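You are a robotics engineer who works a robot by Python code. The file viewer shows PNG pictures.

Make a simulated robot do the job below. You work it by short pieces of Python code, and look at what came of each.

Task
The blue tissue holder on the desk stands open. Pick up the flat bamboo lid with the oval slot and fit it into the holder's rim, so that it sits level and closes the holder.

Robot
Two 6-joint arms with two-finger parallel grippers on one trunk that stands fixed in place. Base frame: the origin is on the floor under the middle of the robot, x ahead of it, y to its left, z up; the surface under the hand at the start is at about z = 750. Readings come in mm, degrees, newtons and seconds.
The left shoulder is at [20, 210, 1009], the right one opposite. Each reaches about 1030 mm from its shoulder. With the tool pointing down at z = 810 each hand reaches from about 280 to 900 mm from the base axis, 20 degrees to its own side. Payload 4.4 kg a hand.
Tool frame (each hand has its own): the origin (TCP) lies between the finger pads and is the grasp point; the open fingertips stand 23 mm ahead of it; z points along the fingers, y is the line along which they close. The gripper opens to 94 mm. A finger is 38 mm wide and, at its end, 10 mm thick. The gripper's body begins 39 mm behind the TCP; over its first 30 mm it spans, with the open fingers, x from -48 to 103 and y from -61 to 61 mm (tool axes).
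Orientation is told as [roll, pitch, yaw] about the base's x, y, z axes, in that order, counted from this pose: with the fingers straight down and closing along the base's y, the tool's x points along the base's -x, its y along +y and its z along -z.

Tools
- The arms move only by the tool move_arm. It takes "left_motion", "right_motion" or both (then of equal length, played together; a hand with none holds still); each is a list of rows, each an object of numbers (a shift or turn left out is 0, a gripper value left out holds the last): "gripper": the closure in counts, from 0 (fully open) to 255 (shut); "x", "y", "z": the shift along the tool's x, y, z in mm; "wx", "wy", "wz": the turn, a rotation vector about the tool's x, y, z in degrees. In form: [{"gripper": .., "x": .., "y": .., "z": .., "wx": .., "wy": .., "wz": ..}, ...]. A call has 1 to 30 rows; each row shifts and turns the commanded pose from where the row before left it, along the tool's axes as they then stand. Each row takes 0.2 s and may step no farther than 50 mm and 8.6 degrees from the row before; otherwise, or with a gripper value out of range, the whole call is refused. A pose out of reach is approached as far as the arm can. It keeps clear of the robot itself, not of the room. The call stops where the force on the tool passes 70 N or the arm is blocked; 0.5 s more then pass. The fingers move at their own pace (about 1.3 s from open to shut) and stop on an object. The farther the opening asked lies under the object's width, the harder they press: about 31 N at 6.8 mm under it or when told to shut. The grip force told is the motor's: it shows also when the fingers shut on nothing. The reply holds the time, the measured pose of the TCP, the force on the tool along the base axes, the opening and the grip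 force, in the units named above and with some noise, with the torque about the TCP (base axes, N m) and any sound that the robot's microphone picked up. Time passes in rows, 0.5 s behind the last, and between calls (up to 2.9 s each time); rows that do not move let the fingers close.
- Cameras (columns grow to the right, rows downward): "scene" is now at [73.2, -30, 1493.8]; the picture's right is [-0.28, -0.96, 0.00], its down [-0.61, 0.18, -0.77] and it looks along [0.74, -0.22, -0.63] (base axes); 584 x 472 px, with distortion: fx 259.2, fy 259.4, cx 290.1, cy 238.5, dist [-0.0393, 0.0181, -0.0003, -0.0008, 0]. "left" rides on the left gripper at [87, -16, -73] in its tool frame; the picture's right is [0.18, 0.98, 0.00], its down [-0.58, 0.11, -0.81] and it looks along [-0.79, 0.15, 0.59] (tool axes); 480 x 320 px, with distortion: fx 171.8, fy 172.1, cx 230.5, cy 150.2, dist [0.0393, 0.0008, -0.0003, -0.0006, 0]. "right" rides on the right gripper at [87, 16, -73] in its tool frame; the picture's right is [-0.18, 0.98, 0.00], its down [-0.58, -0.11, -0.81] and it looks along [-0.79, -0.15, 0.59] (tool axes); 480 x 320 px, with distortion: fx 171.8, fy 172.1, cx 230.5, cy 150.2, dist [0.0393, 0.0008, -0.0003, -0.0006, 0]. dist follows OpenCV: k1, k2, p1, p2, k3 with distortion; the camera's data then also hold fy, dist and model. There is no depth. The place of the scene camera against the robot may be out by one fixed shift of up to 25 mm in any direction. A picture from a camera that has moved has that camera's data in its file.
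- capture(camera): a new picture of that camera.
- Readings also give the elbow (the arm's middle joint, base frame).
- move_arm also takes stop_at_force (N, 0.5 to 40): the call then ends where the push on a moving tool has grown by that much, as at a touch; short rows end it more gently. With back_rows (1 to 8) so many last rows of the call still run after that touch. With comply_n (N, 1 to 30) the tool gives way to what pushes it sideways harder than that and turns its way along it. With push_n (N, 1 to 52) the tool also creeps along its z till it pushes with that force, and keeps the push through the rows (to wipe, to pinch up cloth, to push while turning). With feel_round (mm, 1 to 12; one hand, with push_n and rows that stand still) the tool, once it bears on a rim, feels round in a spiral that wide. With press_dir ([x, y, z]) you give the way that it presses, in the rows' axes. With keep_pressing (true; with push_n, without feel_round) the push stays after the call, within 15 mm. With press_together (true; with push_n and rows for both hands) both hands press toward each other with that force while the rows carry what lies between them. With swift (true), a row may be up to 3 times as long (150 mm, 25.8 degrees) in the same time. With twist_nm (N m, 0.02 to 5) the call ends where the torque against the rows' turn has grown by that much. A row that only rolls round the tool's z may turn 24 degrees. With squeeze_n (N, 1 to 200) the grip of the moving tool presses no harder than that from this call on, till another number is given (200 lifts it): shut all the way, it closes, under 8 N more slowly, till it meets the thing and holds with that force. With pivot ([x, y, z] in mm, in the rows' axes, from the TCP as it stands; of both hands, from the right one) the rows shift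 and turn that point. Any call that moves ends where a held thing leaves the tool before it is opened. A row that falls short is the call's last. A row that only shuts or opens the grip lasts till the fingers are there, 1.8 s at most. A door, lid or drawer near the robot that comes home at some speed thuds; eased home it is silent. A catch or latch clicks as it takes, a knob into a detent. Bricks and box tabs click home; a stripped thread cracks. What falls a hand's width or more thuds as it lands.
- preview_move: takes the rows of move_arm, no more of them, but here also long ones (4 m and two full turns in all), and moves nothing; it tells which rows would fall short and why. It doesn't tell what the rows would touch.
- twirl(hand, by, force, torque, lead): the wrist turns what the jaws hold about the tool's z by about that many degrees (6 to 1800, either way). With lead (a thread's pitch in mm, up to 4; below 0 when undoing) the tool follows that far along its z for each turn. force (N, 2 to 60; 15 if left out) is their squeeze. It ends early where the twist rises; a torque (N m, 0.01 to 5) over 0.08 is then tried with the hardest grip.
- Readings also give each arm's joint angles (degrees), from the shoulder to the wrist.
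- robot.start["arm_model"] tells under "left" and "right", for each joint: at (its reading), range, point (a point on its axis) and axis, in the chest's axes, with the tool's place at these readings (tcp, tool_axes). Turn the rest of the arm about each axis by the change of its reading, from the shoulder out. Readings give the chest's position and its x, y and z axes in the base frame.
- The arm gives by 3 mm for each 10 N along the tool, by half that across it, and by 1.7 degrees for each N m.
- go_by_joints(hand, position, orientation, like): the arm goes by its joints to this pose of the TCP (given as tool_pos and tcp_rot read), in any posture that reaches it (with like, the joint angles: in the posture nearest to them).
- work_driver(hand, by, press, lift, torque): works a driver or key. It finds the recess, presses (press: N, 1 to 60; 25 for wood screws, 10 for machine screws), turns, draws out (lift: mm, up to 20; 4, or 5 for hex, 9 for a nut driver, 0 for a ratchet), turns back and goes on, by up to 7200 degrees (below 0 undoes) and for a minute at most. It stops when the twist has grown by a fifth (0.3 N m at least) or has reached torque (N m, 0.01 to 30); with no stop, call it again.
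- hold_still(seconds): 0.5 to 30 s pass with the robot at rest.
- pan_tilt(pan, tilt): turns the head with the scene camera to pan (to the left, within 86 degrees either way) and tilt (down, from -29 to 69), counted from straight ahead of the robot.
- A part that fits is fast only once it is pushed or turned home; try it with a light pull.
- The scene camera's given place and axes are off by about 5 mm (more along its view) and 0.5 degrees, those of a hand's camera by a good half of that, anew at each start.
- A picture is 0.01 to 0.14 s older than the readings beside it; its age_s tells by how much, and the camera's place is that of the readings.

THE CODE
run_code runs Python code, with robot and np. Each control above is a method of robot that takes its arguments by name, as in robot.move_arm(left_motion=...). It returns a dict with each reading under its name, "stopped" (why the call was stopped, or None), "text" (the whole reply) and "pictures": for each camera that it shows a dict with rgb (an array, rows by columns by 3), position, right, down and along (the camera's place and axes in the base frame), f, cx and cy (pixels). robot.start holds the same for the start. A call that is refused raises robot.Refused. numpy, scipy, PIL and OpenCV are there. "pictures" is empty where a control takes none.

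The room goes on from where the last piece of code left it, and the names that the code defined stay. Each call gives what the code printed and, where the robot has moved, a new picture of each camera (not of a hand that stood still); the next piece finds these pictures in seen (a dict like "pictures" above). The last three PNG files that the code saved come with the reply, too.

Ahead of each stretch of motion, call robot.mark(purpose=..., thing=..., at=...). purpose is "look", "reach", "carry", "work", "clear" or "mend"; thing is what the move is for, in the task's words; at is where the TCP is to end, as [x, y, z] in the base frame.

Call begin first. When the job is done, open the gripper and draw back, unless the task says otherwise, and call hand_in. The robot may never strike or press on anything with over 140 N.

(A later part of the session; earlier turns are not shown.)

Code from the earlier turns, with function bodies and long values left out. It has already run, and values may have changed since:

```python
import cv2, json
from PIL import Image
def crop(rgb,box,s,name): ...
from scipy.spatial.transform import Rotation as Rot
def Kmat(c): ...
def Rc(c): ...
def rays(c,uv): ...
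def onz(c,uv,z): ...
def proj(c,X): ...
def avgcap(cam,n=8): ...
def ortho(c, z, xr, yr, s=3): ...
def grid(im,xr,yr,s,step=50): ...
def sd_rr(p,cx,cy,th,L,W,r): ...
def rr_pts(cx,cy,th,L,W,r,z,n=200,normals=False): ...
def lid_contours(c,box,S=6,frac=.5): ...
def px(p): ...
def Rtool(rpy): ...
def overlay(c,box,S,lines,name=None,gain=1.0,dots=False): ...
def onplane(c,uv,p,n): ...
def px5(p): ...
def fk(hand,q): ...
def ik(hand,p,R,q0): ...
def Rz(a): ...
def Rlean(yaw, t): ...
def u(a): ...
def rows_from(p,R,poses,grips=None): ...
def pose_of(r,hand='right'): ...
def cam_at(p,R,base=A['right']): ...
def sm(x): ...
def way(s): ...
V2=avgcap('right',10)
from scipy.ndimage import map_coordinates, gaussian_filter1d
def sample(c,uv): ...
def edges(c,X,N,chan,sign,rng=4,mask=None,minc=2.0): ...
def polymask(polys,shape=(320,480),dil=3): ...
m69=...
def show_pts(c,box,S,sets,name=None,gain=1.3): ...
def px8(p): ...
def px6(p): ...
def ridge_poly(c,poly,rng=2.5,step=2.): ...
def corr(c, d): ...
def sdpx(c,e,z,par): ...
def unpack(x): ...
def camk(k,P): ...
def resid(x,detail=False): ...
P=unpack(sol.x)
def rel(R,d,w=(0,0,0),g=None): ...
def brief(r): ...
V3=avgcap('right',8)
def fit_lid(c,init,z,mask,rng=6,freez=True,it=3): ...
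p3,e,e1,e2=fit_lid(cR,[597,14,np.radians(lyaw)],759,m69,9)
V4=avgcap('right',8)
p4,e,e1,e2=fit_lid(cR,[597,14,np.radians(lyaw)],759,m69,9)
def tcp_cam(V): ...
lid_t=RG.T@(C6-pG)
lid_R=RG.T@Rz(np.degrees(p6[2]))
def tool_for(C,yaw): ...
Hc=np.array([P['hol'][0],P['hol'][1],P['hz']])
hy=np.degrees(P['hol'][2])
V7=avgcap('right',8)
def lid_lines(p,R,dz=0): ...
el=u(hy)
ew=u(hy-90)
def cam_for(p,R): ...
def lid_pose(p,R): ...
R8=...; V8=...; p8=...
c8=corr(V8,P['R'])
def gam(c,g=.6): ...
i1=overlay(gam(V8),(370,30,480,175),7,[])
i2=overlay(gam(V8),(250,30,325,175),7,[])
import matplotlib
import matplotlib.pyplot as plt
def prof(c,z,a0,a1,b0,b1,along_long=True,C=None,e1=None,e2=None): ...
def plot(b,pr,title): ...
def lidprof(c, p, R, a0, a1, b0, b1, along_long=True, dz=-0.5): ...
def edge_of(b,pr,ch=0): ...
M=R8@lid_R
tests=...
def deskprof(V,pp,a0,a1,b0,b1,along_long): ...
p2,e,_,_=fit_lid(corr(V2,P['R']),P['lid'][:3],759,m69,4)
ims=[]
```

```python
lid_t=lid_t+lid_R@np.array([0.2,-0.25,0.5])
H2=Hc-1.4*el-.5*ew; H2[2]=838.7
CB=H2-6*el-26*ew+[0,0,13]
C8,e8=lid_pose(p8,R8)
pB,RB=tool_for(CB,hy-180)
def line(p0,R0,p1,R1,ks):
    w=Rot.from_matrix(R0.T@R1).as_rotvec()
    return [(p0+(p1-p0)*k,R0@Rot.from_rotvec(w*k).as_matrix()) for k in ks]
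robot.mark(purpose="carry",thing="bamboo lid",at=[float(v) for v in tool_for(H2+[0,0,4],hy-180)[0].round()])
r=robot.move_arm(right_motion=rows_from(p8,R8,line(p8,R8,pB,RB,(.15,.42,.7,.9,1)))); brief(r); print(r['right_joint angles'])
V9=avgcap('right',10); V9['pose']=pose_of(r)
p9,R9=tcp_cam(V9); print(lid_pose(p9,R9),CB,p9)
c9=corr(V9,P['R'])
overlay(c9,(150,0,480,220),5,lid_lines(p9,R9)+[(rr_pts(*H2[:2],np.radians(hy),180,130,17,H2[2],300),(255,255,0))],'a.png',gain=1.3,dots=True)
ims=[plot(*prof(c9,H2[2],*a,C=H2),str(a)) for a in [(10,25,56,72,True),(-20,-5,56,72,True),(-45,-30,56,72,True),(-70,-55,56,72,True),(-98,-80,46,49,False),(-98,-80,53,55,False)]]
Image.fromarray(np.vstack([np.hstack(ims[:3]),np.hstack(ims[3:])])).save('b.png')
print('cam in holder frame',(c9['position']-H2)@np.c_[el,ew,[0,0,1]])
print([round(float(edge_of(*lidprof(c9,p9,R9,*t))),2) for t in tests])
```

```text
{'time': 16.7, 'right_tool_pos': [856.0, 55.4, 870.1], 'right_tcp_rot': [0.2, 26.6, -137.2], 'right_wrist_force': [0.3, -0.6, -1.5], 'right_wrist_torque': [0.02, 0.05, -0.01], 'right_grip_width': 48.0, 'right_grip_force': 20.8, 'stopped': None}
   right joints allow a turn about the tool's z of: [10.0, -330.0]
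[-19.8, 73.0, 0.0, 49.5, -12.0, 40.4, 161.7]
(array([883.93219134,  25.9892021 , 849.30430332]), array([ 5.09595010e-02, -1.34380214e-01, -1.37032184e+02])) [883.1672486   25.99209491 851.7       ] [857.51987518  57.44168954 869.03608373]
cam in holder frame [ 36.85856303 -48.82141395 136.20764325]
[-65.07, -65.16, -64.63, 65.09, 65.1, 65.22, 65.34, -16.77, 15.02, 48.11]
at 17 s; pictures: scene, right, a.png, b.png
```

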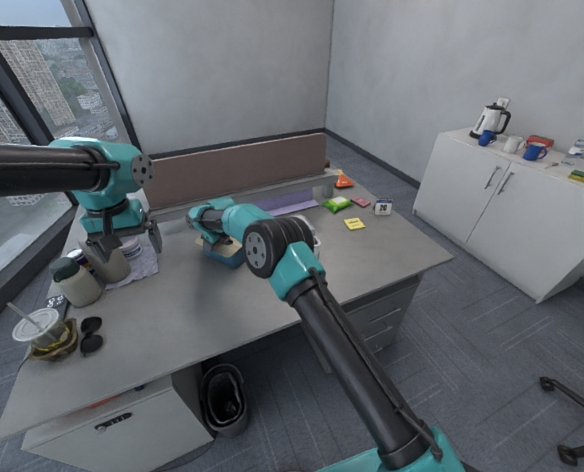

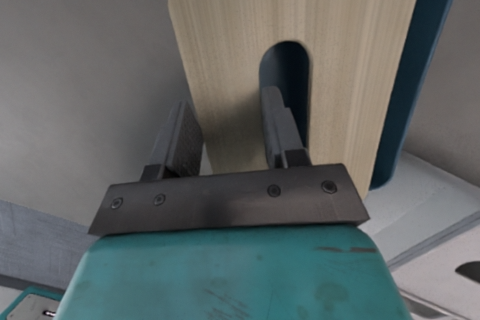

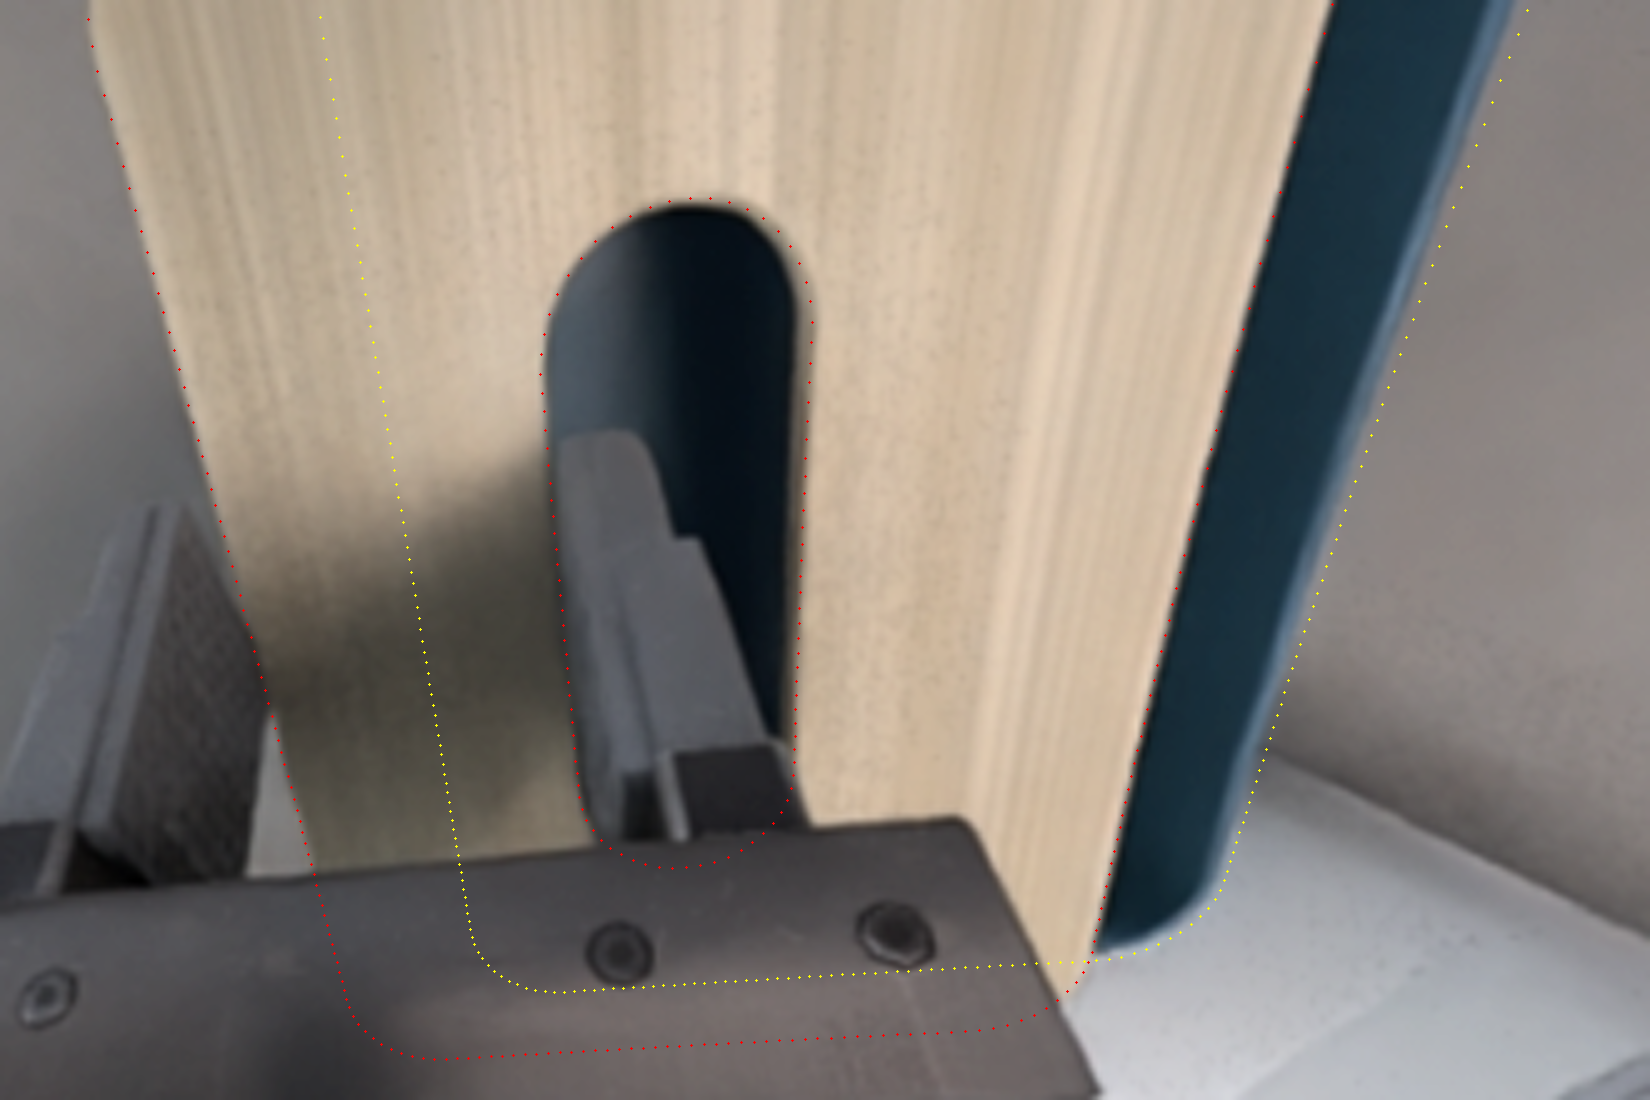

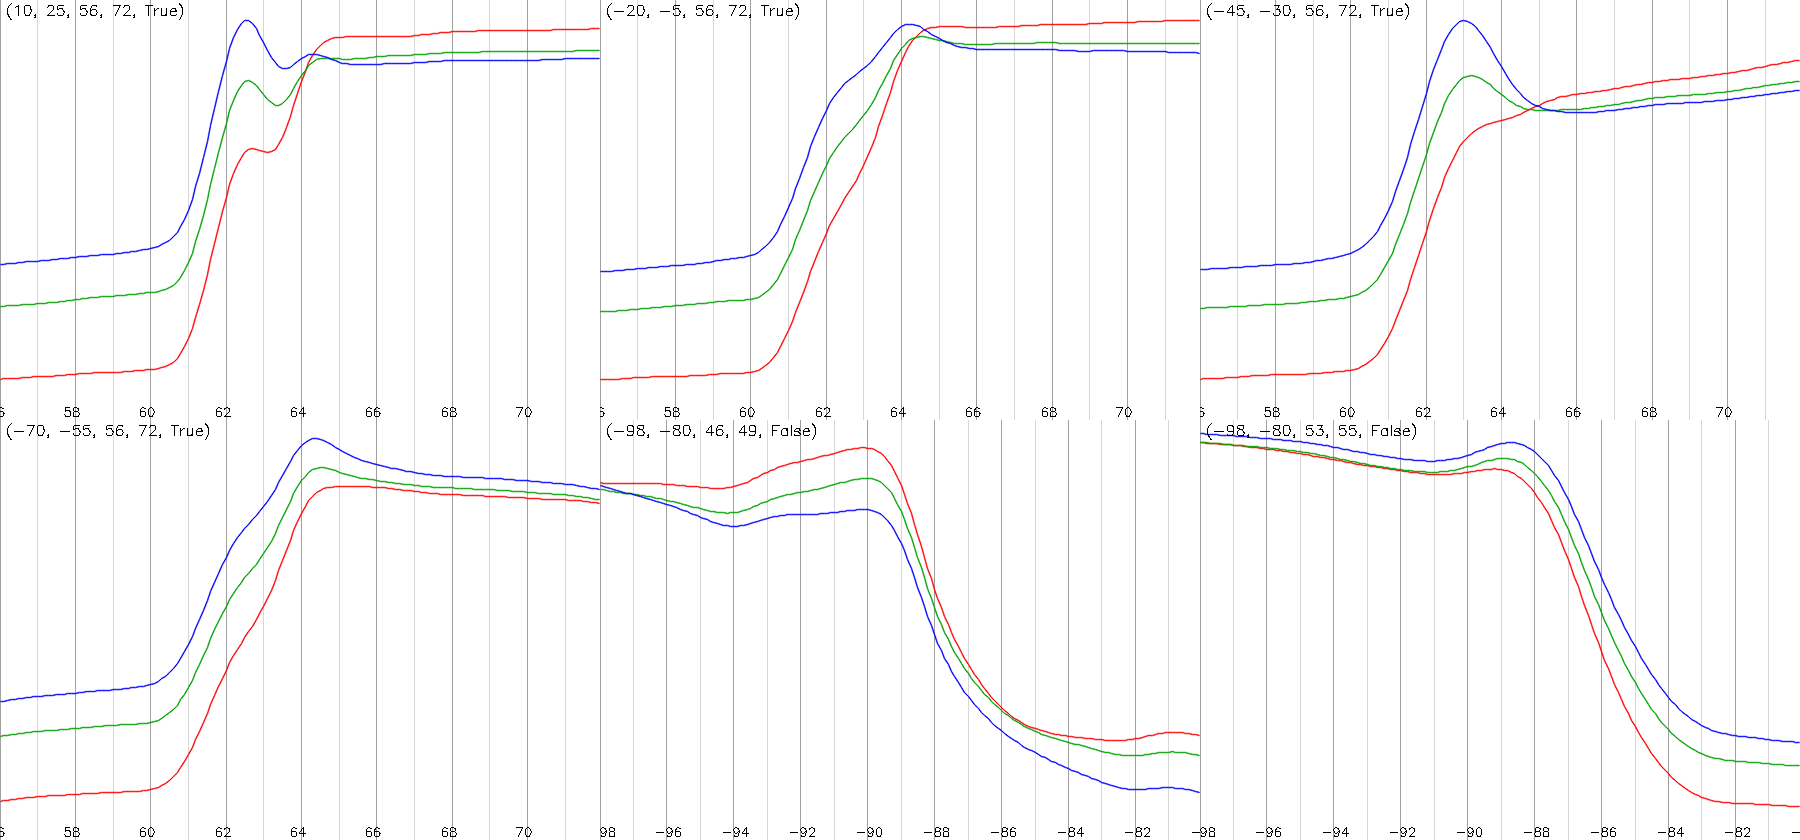

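```python
H3=H2-.83*ew-.2*el-[0,0,.45]
C9,e9=lid_pose(p9,R9)
r9=r
CT=H3-.1*ew; CT[2]=C9[2]
pT,RT=tool_for(CT,hy-180-.1)
print((CT-C9)@np.c_[el,ew,[0,0,1]])
r=robot.move_arm(right_motion=rows_from(p9,R9,line(p9,R9,pT,RT,(.15,.42,.7,.88,.97,1)))); brief(r); print(r['right_joint angles'])
V10=avgcap('right',10); V10['pose']=pose_of(r)
p10,R10=tcp_cam(V10)
Hb=np.c_[el,ew,[0,0,1]]
def report(r,V):
    p,R=tcp_cam(V); C,e=lid_pose(p,R); print('camera-derived',((C-H3)@Hb).round(2),e.round(2))
    for nm,f in (('reading',pose_of),('joints',lambda q:fk('right',q['right_joint angles'])[:2])):
        pa,Ra=f(r9); pb,Rb=f(r)
        d=(pb+Rb@lid_t)-(pa+Ra@lid_t); w=Rot.from_matrix(Rb@Ra.T).as_rotvec(degrees=True)
        print(nm,((C9+d-H3)@Hb).round(2),(w@Hb).round(2))
report(r,V10)
overlay(corr(V10,P['R']),(150,0,480,220),5,[(rr_pts(*H3[:2],np.radians(hy),180,130,17,H3[2],300),(255,255,0))],'a.png',gain=1.3,dots=True)
SV10=avgcap('scene',8); LV10=avgcap('left',8)
i1=overlay(SV10,(185,205,265,280),11,[],gain=1.3); i2=overlay(LV10,(130,80,205,155),11,[],gain=1.3)
Image.fromarray(np.hstack([i1,i2])).save('b.png')
```

```text
[ 5.23941504 24.54952881  0.        ]
{'time': 18.4, 'right_tool_pos': [878.6, 41.7, 872.0], 'right_tcp_rot': [0.1, 26.6, -137.8], 'right_wrist_force': [-0.1, 0.2, -0.7], 'right_wrist_torque': [0.04, 0.05, 0.02], 'right_grip_width': 48.0, 'right_grip_force': 21.4, 'stopped': None}
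   right joints allow a turn about the tool's z of: [10.0, -330.0]
[-18.5, 76.3, 0.0, 40.5, -10.5, 45.5, 159.0]
camera-derived [ 0.76  1.36 14.58] [ 1.3000e-01 -1.2000e-01 -1.3751e+02]
reading [ 1.7   0.69 12.89] [ 0.09  0.   -0.56]
joints [ 1.12  0.73 13.22] [-0.05  0.2  -0.45]
at 18 s; pictures: scene, right, a.png, b.png
```

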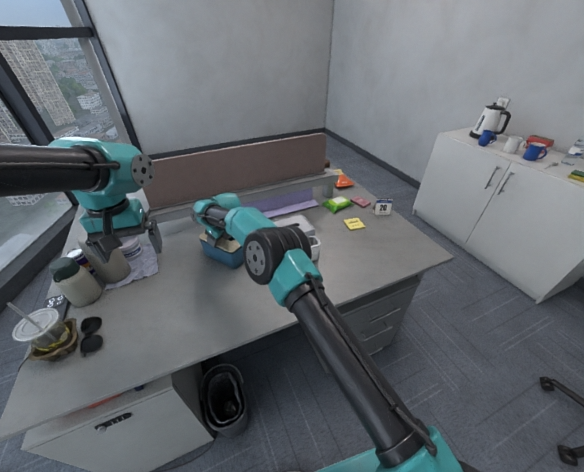

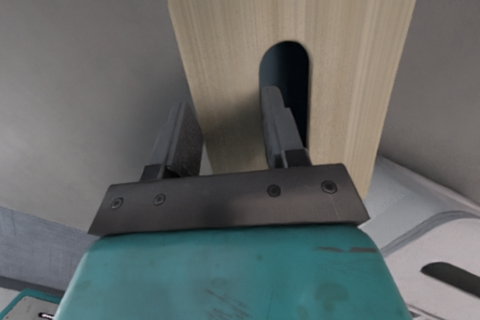

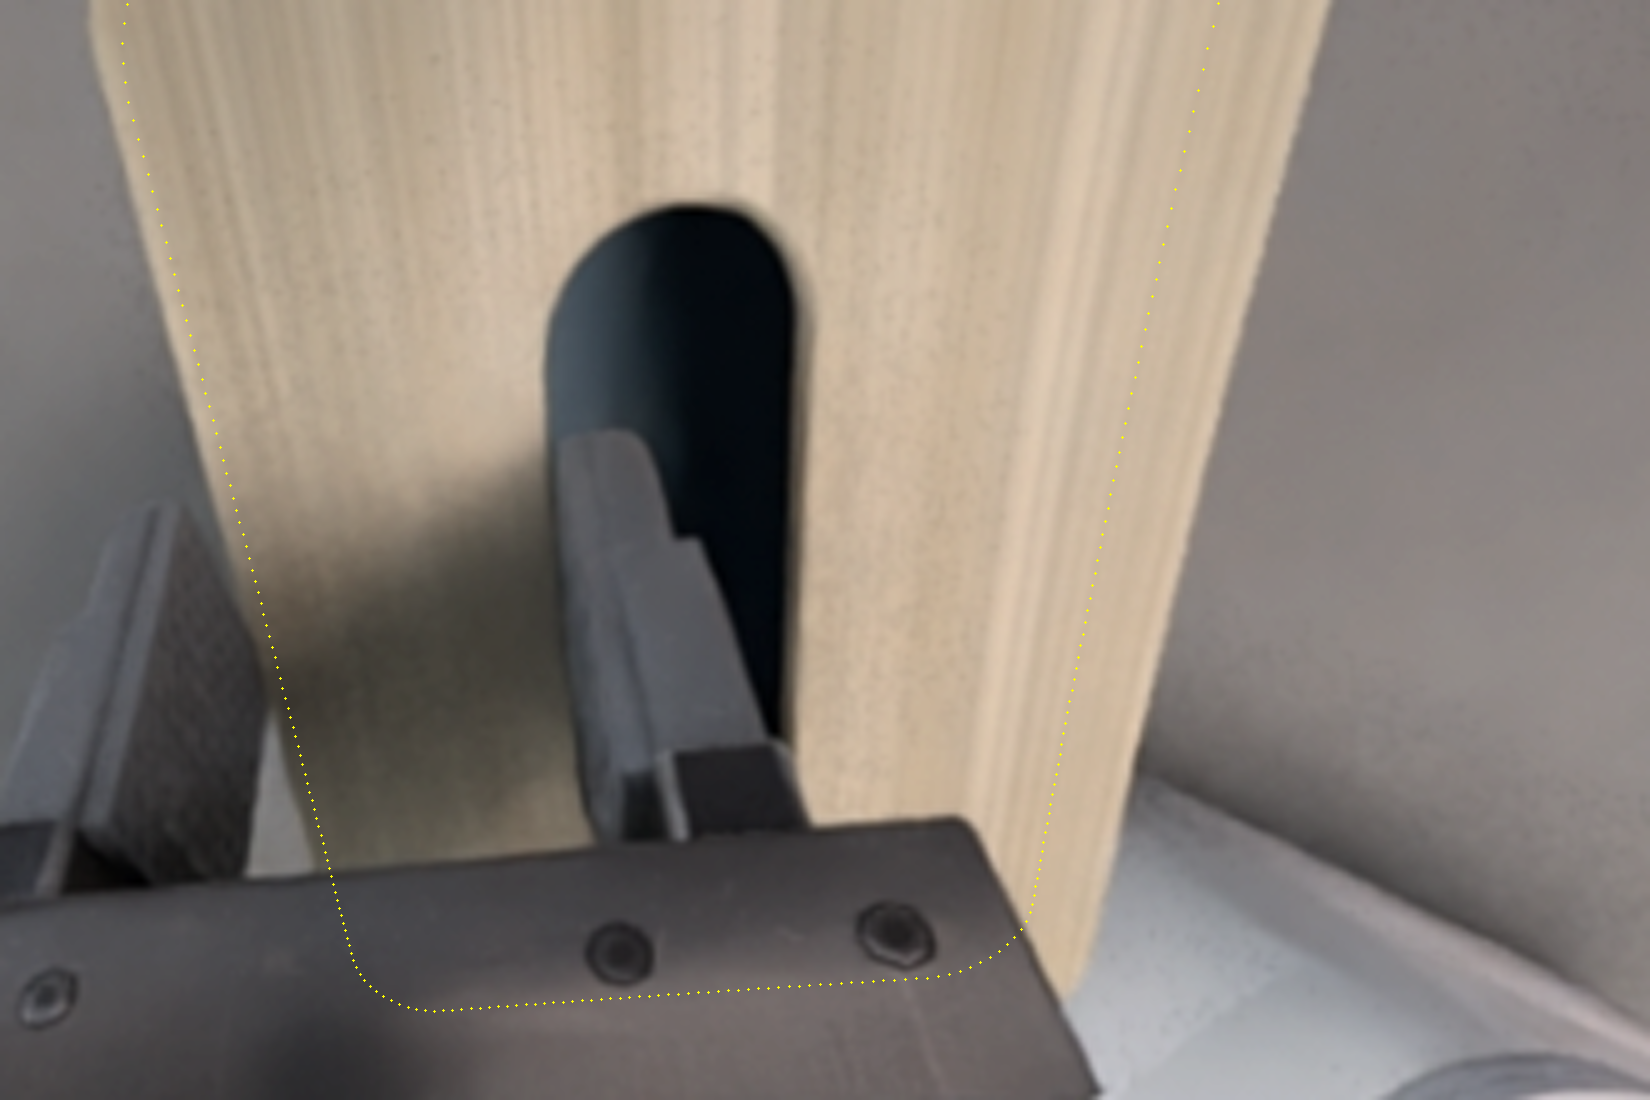

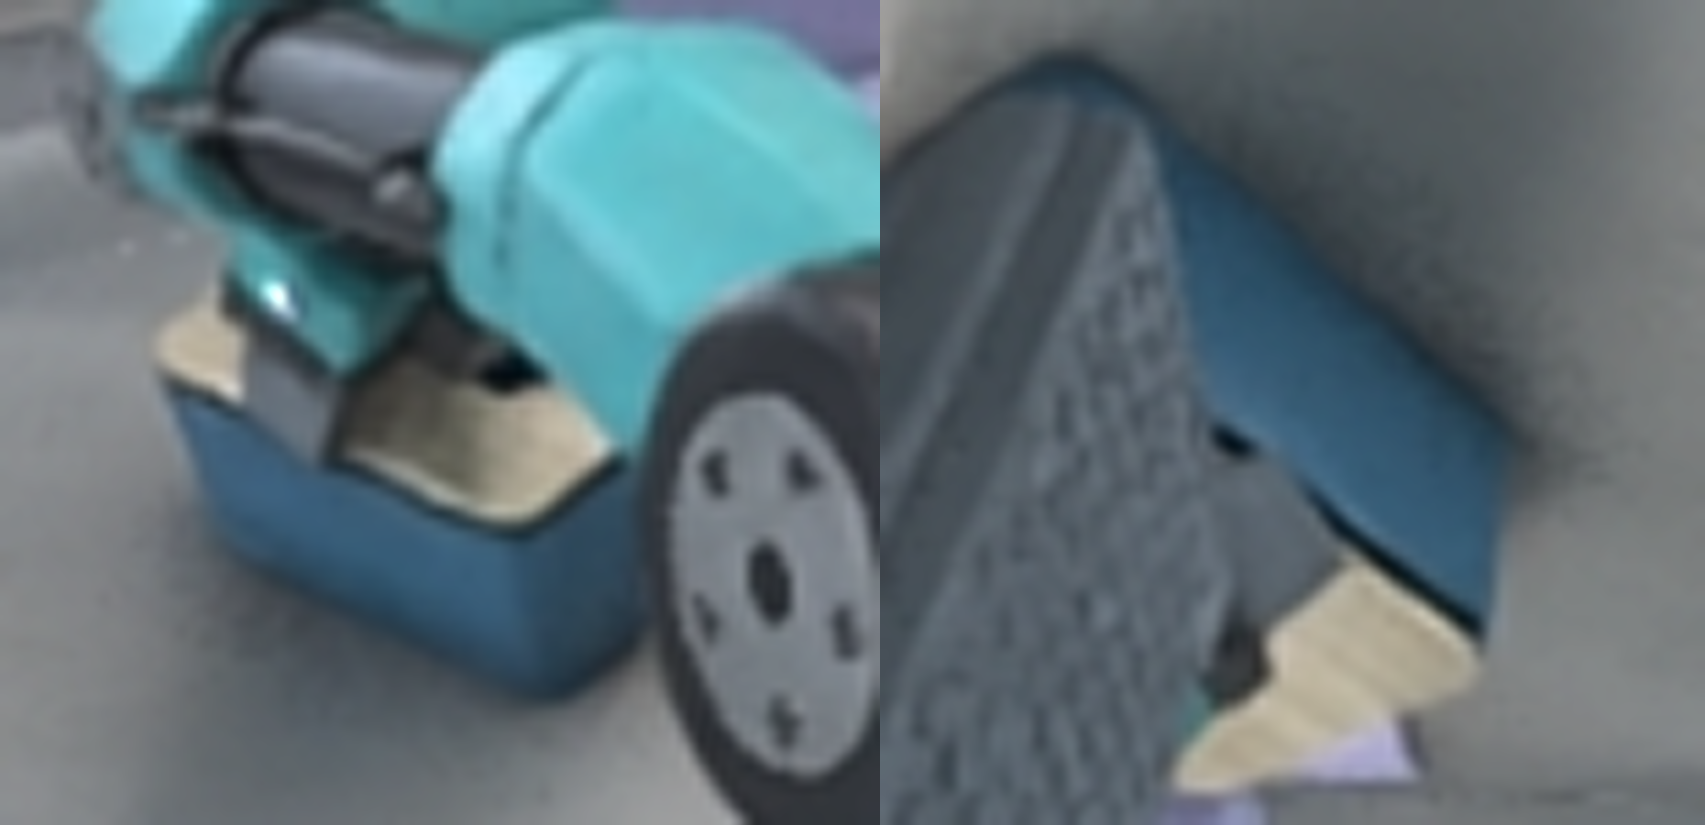

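```python
Rn=R10
dv=-1.0*el-1.1*ew
rows=[rel(Rn,dv/2+[0,0,-1.2]),rel(Rn,dv/2+[0,0,-1.2]),rel(Rn,[0,0,-.8]),rel(Rn,[0,0,-.6])]
r=robot.move_arm(right_motion=rows,stop_at_force=2.5); brief(r)
V11=avgcap('right',6); report(r,V11)
```

```text
{'time': 19.6, 'right_tool_pos': [876.1, 41.4, 867.8], 'right_tcp_rot': [0.2, 26.7, -137.8], 'right_wrist_force': [1.5, -0.1, -1.7], 'right_wrist_torque': [-0.03, 0.04, -0.04], 'right_grip_width': 48.0, 'right_grip_force': 21.0, 'stopped': None}
   right joints allow a turn about the tool's z of: [10.0, -330.0]
camera-derived [-0.44 -0.67  9.68] [ 1.8000e-01 -1.0000e-01 -1.3757e+02]
reading [-0.34 -0.75  8.75] [-0.   0.1 -0.6]
joints [ 0.87 -1.01  9.11] [-0.02  0.22 -0.48]
at 20 s; pictures: scene, right
```

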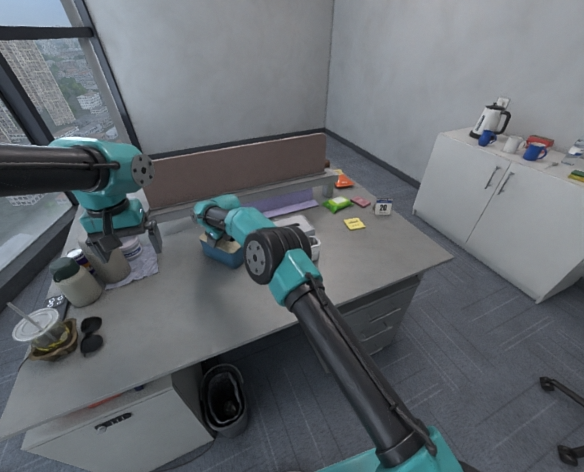

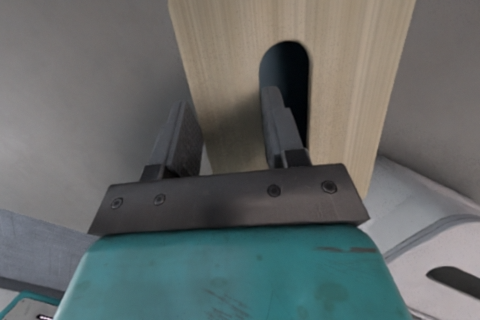

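```python
rows=[rel(Rn,.4*ew+[0,0,-.5],w=(0,0,.08))]+[rel(Rn,[0,0,-.6])]*17
r=robot.move_arm(right_motion=rows,stop_at_force=4); brief(r)
V12=avgcap('right',8); report(r,V12)
p12,R12=tcp_cam(V12); c12=corr(V12,P['R'])
print([round(float(edge_of(*lidprof(c12,p12,R12,*t))),2) for t in tests])
SV12=avgcap('scene',10); LV12=avgcap('left',10)
i1=overlay(SV12,(185,205,265,280),11,[],gain=1.3); i2=overlay(LV12,(130,80,205,155),11,[],gain=1.3)
Image.fromarray(np.hstack([i1,i2])).save('b.png')
overlay(V12,(150,0,480,220),4,[],'a.png',gain=1.3)
```

```text
{'time': 21.5, 'right_tool_pos': [876.5, 40.4, 866.0], 'right_tcp_rot': [0.2, 26.5, -137.8], 'right_wrist_force': [-0.2, 0.4, -0.1], 'right_wrist_torque': [-0.04, 0.09, 0.0], 'right_grip_width': 48.0, 'right_grip_force': 20.9, 'stopped': "stopped in row 7 (right hand): the force on the tool changed by as much as was asked; the commanded pose now lies on the row's line, as far along as the tool got"}
   right joints allow a turn about the tool's z of: [10.0, -330.0]
   stopped in row 7 (right hand): the force on the tool changed by as much as was asked; the commanded pose now lies on the row's line, as far along as the tool got
camera-derived [-2.72 -0.41  7.3 ] [ 7.0000e-02 -3.1000e-01 -1.3758e+02]
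reading [-0.79  0.25  6.96] [ 0.  -0.1 -0.6]
joints [-0.85 -0.45  7.39] [-0.01  0.   -0.46]
[-64.74, -65.02, -64.68, 64.65, 64.93, 65.33, 65.62, -16.81, 14.85, 48.04]
at 21 s; pictures: scene, b.png, a.png
```

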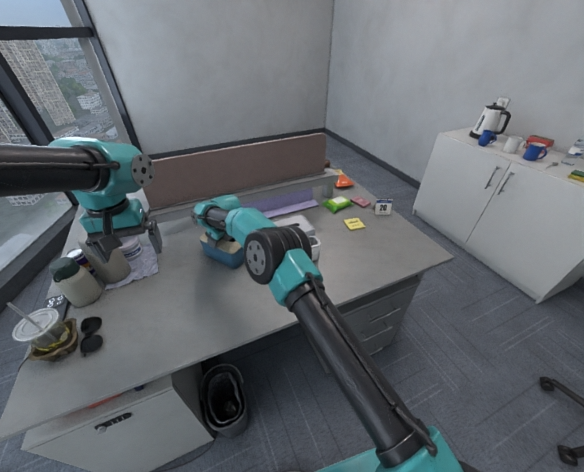

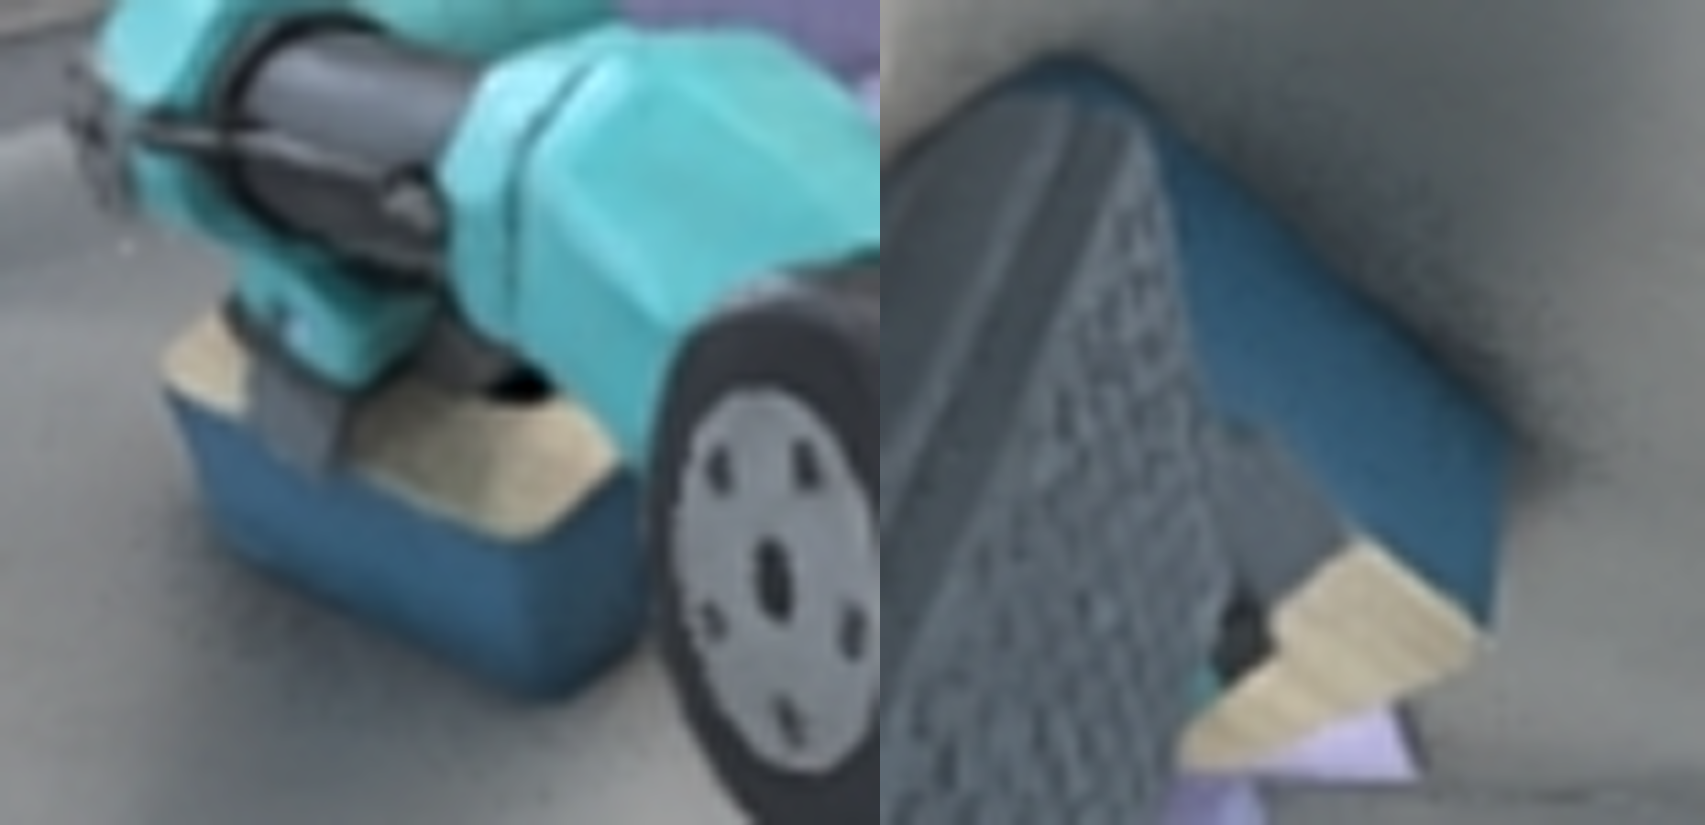

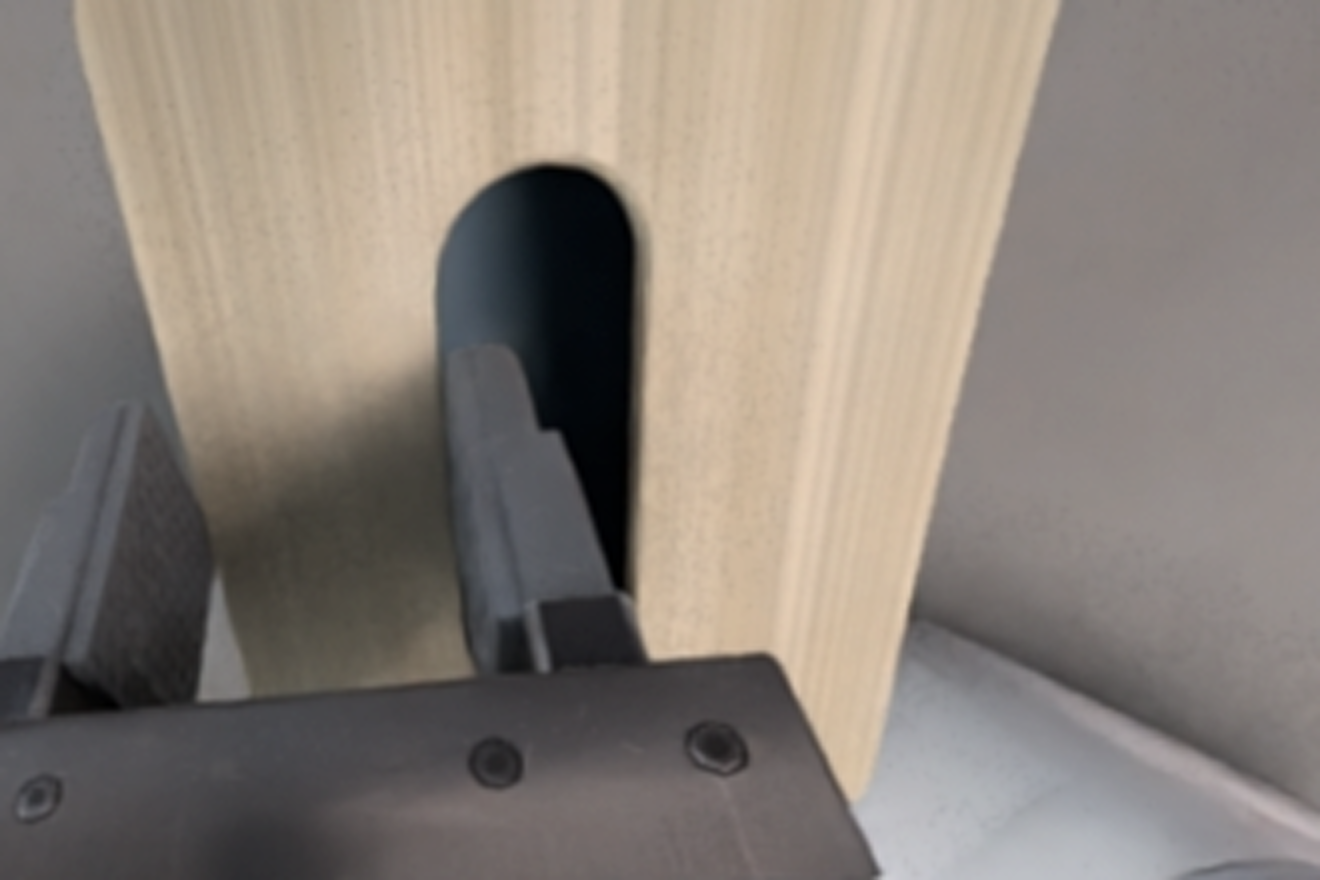

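```python
robot.mark(purpose="work",thing="bamboo lid",at=[878.,42.,862.])
dn=[float(v) for v in R12.T@np.array([0,0,-1.])]
rows=[rel(R12,.35*el) for i in range(6)]+[{}]*4
r=robot.move_arm(right_motion=rows,push_n=4,press_dir=dn); brief(r)
V13=avgcap('right',8); report(r,V13)
p13,R13=tcp_cam(V13); c13=corr(V13,P['R'])
print([round(float(edge_of(*lidprof(c13,p13,R13,*t))),2) for t in tests])
SV13=avgcap('scene',10); LV13=avgcap('left',10)
i1=overlay(SV13,(185,205,265,280),11,[],gain=1.3); i2=overlay(LV13,(130,80,205,155),11,[],gain=1.3)
Image.fromarray(np.hstack([i1,i2])).save('b.png')
```

```text
{'time': 23.6, 'right_tool_pos': [877.5, 43.2, 864.6], 'right_tcp_rot': [0.1, 26.7, -137.8], 'right_wrist_force': [-0.6, -0.1, 3.0], 'right_wrist_torque': [0.05, 0.0, -0.03], 'right_grip_width': 48.0, 'right_grip_force': 21.1, 'stopped': None}
   right joints allow a turn about the tool's z of: [10.0, -330.0]
camera-derived [-0.05 -0.82  5.6 ] [ 1.0000e-01  2.1000e-01 -1.3757e+02]
reading [ 1.94 -1.16  5.49] [ 0.09  0.1  -0.56]
joints [0.96 0.51 5.32] [ 0.01  0.41 -0.48]
[-65.01, -65.02, -64.8, 64.91, 64.96, 65.07, 65.01, -16.83, 14.99, 48.06]
at 24 s; pictures: scene, b.png
```

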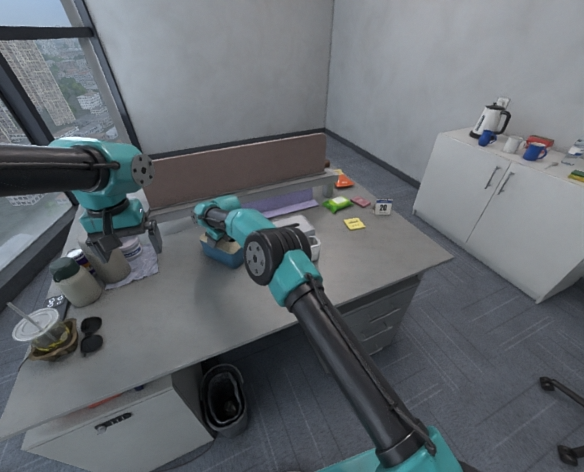

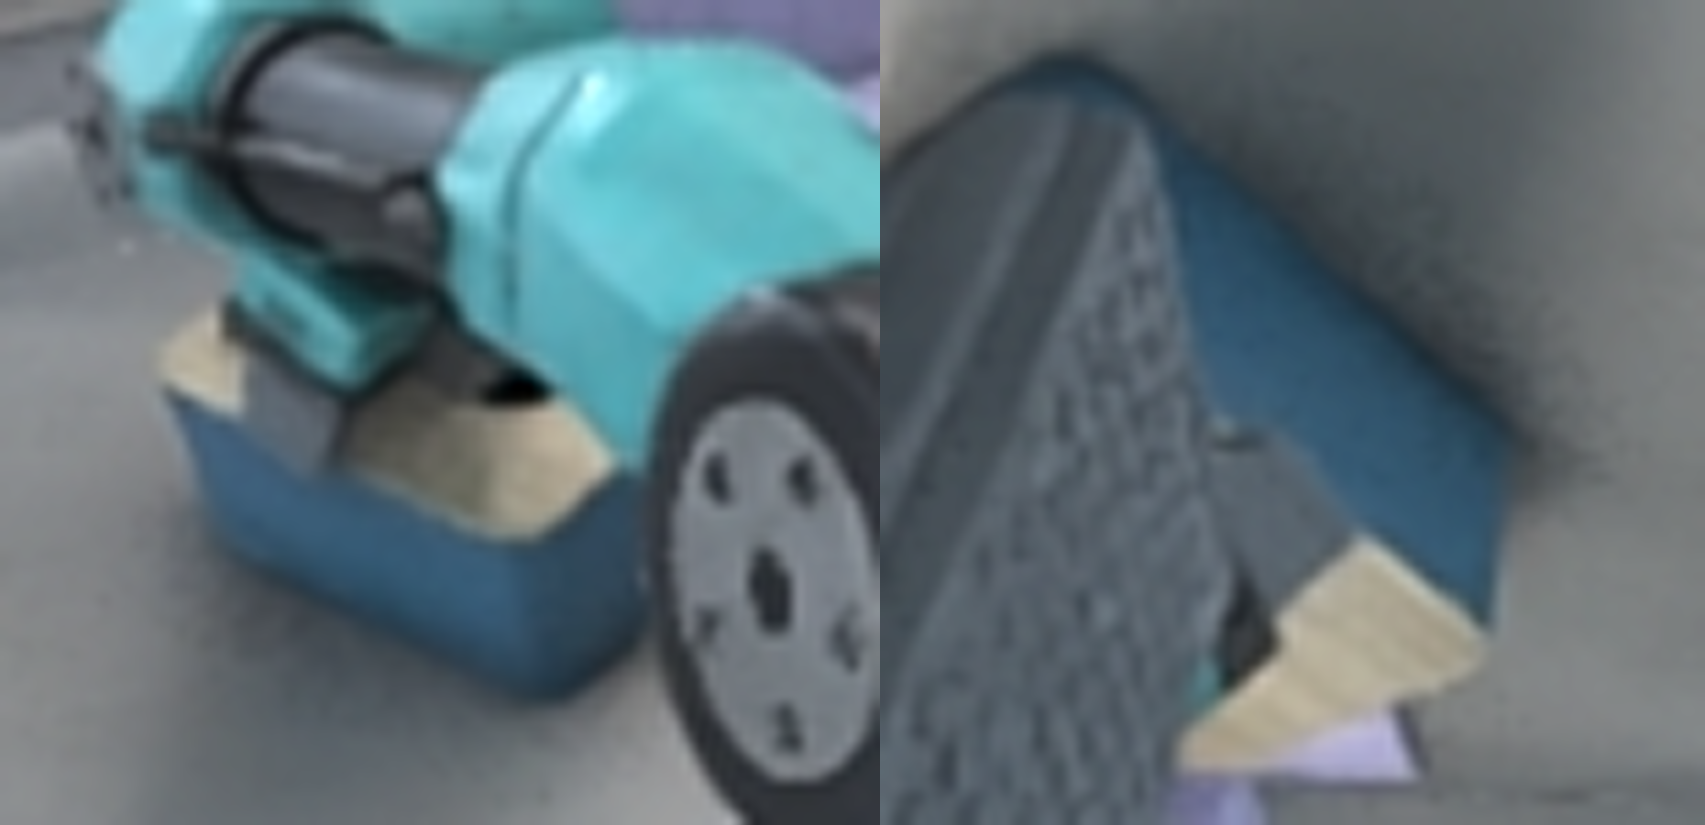

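```python
r=robot.move_arm(right_motion=[{}]*5,push_n=13,press_dir=dn); brief(r)
V14=avgcap('right',8); report(r,V14)
p14,R14=tcp_cam(V14); c14=corr(V14,P['R'])
print([round(float(edge_of(*lidprof(c14,p14,R14,*t))),2) for t in tests])
SV14=avgcap('scene',10); LV14=avgcap('left',10)
i1=overlay(SV14,(185,205,265,280),11,[],gain=1.3); i2=overlay(LV14,(130,80,205,155),11,[],gain=1.3)
Image.fromarray(np.hstack([i1,i2])).save('b.png')
```

```text
{'time': 24.8, 'right_tool_pos': [877.5, 43.2, 864.6], 'right_tcp_rot': [0.1, 26.7, -137.8], 'right_wrist_force': [-0.3, 1.2, 11.5], 'right_wrist_torque': [0.01, 0.13, 0.02], 'right_grip_width': 48.0, 'right_grip_force': 21.5, 'stopped': None}
   right joints allow a turn about the tool's z of: [10.0, -330.0]
camera-derived [-0.03 -0.79  5.6 ] [ 1.2000e-01  2.2000e-01 -1.3757e+02]
reading [ 1.94 -1.16  5.49] [ 0.09  0.1  -0.56]
joints [1.25 0.35 4.57] [ 0.01  0.41 -0.48]
[-65.02, -65.07, -64.83, 64.91, 64.96, 65.05, 65.04, -16.86, 15.0, 48.06]
at 25 s; pictures: scene, b.png
```

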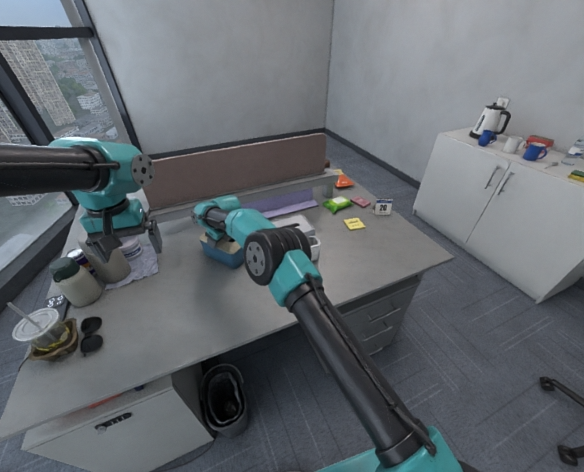

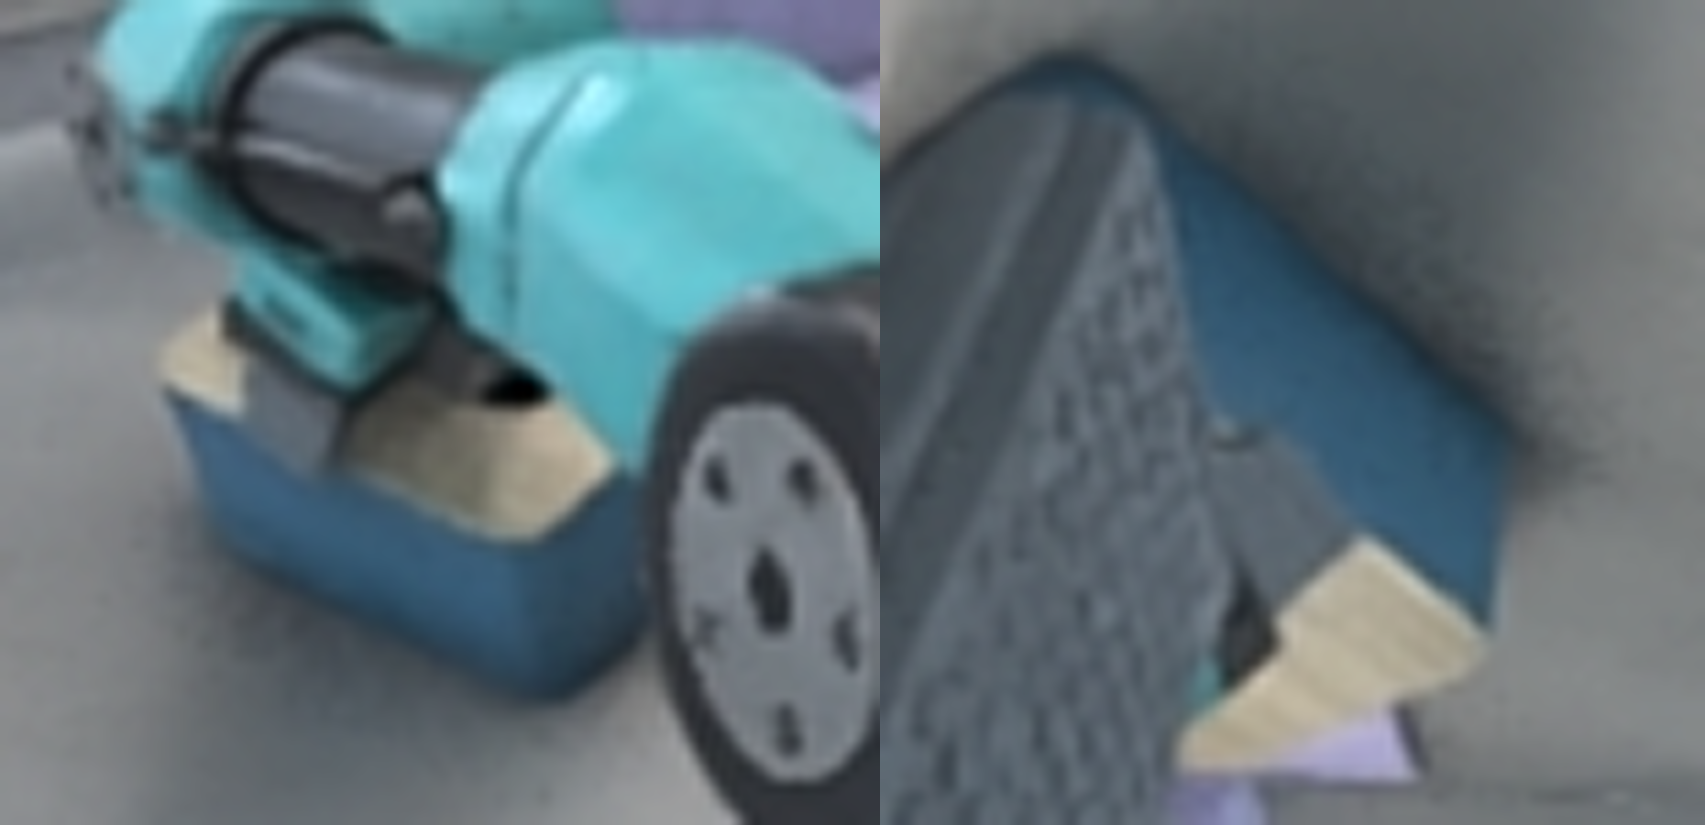

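```python
pE=np.array([700.,-110,1000])
robot.mark(purpose="clear",thing="bamboo lid",at=[float(v) for v in pE])
rows=[rel(R14,[0,0,2.6]),dict(gripper=80)]+[rel(R14,[0,0,d]) for d in (4,9,14)]+[rel(R14,[-3,-1,16]),rel(R14,[-5,-3,12])]
r=robot.move_arm(right_motion=rows); brief(r); print(r['right_joint angles'])
V15=avgcap('right',10); p15,R15=tcp_cam(V15); c15=corr(V15,P['R'])
C14,e14=lid_pose(p14,R14); print(C14,e14)
pf,e,e1,e2=fit_lid(c15,[C14[0],C14[1],np.radians(e14[2])],C14[2],m69,6); print(pf,np.degrees(pf[2]),e)
show_pts(V15,(150,0,420,200),5,[(e1,(255,0,0)),(e2,(255,255,0))],'a.png')
SV15=avgcap('scene',10); LV15=avgcap('left',10)
i1=overlay(SV15,(185,205,265,280),11,[],gain=1.3); i2=overlay(LV15,(130,80,205,155),11,[],gain=1.3)
Image.fromarray(np.hstack([i1,i2])).save('b.png')
ims=[]
for pe,yw,t in (([700,-110,1000],-90,10),([700,-110,1000],-60,10),([700,-110,1000],-30,5),([720,-60,980],-90,10),([720,-60,980],-60,5),([690,-60,980],-45,0)):
    c=cam_for(np.array(pe,float),Rlean(yw,-t)); c['rgb']=V15['rgb']
    ims.append(overlay(c,(0,0,480,320),1,[(rr_pts(*H3[:2],np.radians(hy),180,130,17,H3[2],300),(255,0,0))],dots=True))
Image.fromarray(np.vstack([np.hstack(ims[:3]),np.hstack(ims[3:])])).save('c.png')
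```

```text
{'time': 26.9, 'right_tool_pos': [871.1, 38.1, 914.9], 'right_tcp_rot': [0.1, 26.7, -137.8], 'right_wrist_force': [0.3, -0.7, 0.8], 'right_wrist_torque': [0.02, 0.01, -0.01], 'right_grip_width': 64.8, 'right_grip_force': 0.0, 'stopped': None}
   right joints allow a turn about the tool's z of: [10.0, -330.0]
[-19.4, 71.7, 0.0, 44.3, -10.6, 46.2, 159.9]
[903.93622313  11.97284499 843.84640466] [ 1.15052210e-01  2.19748143e-01 -1.37566742e+02]
[903.54090616  11.34393669  -2.40252686 844.85064191] -137.65464913091458 0.19671362298804707
at 27 s; pictures: scene, right, a.png, b.png, c.png
```

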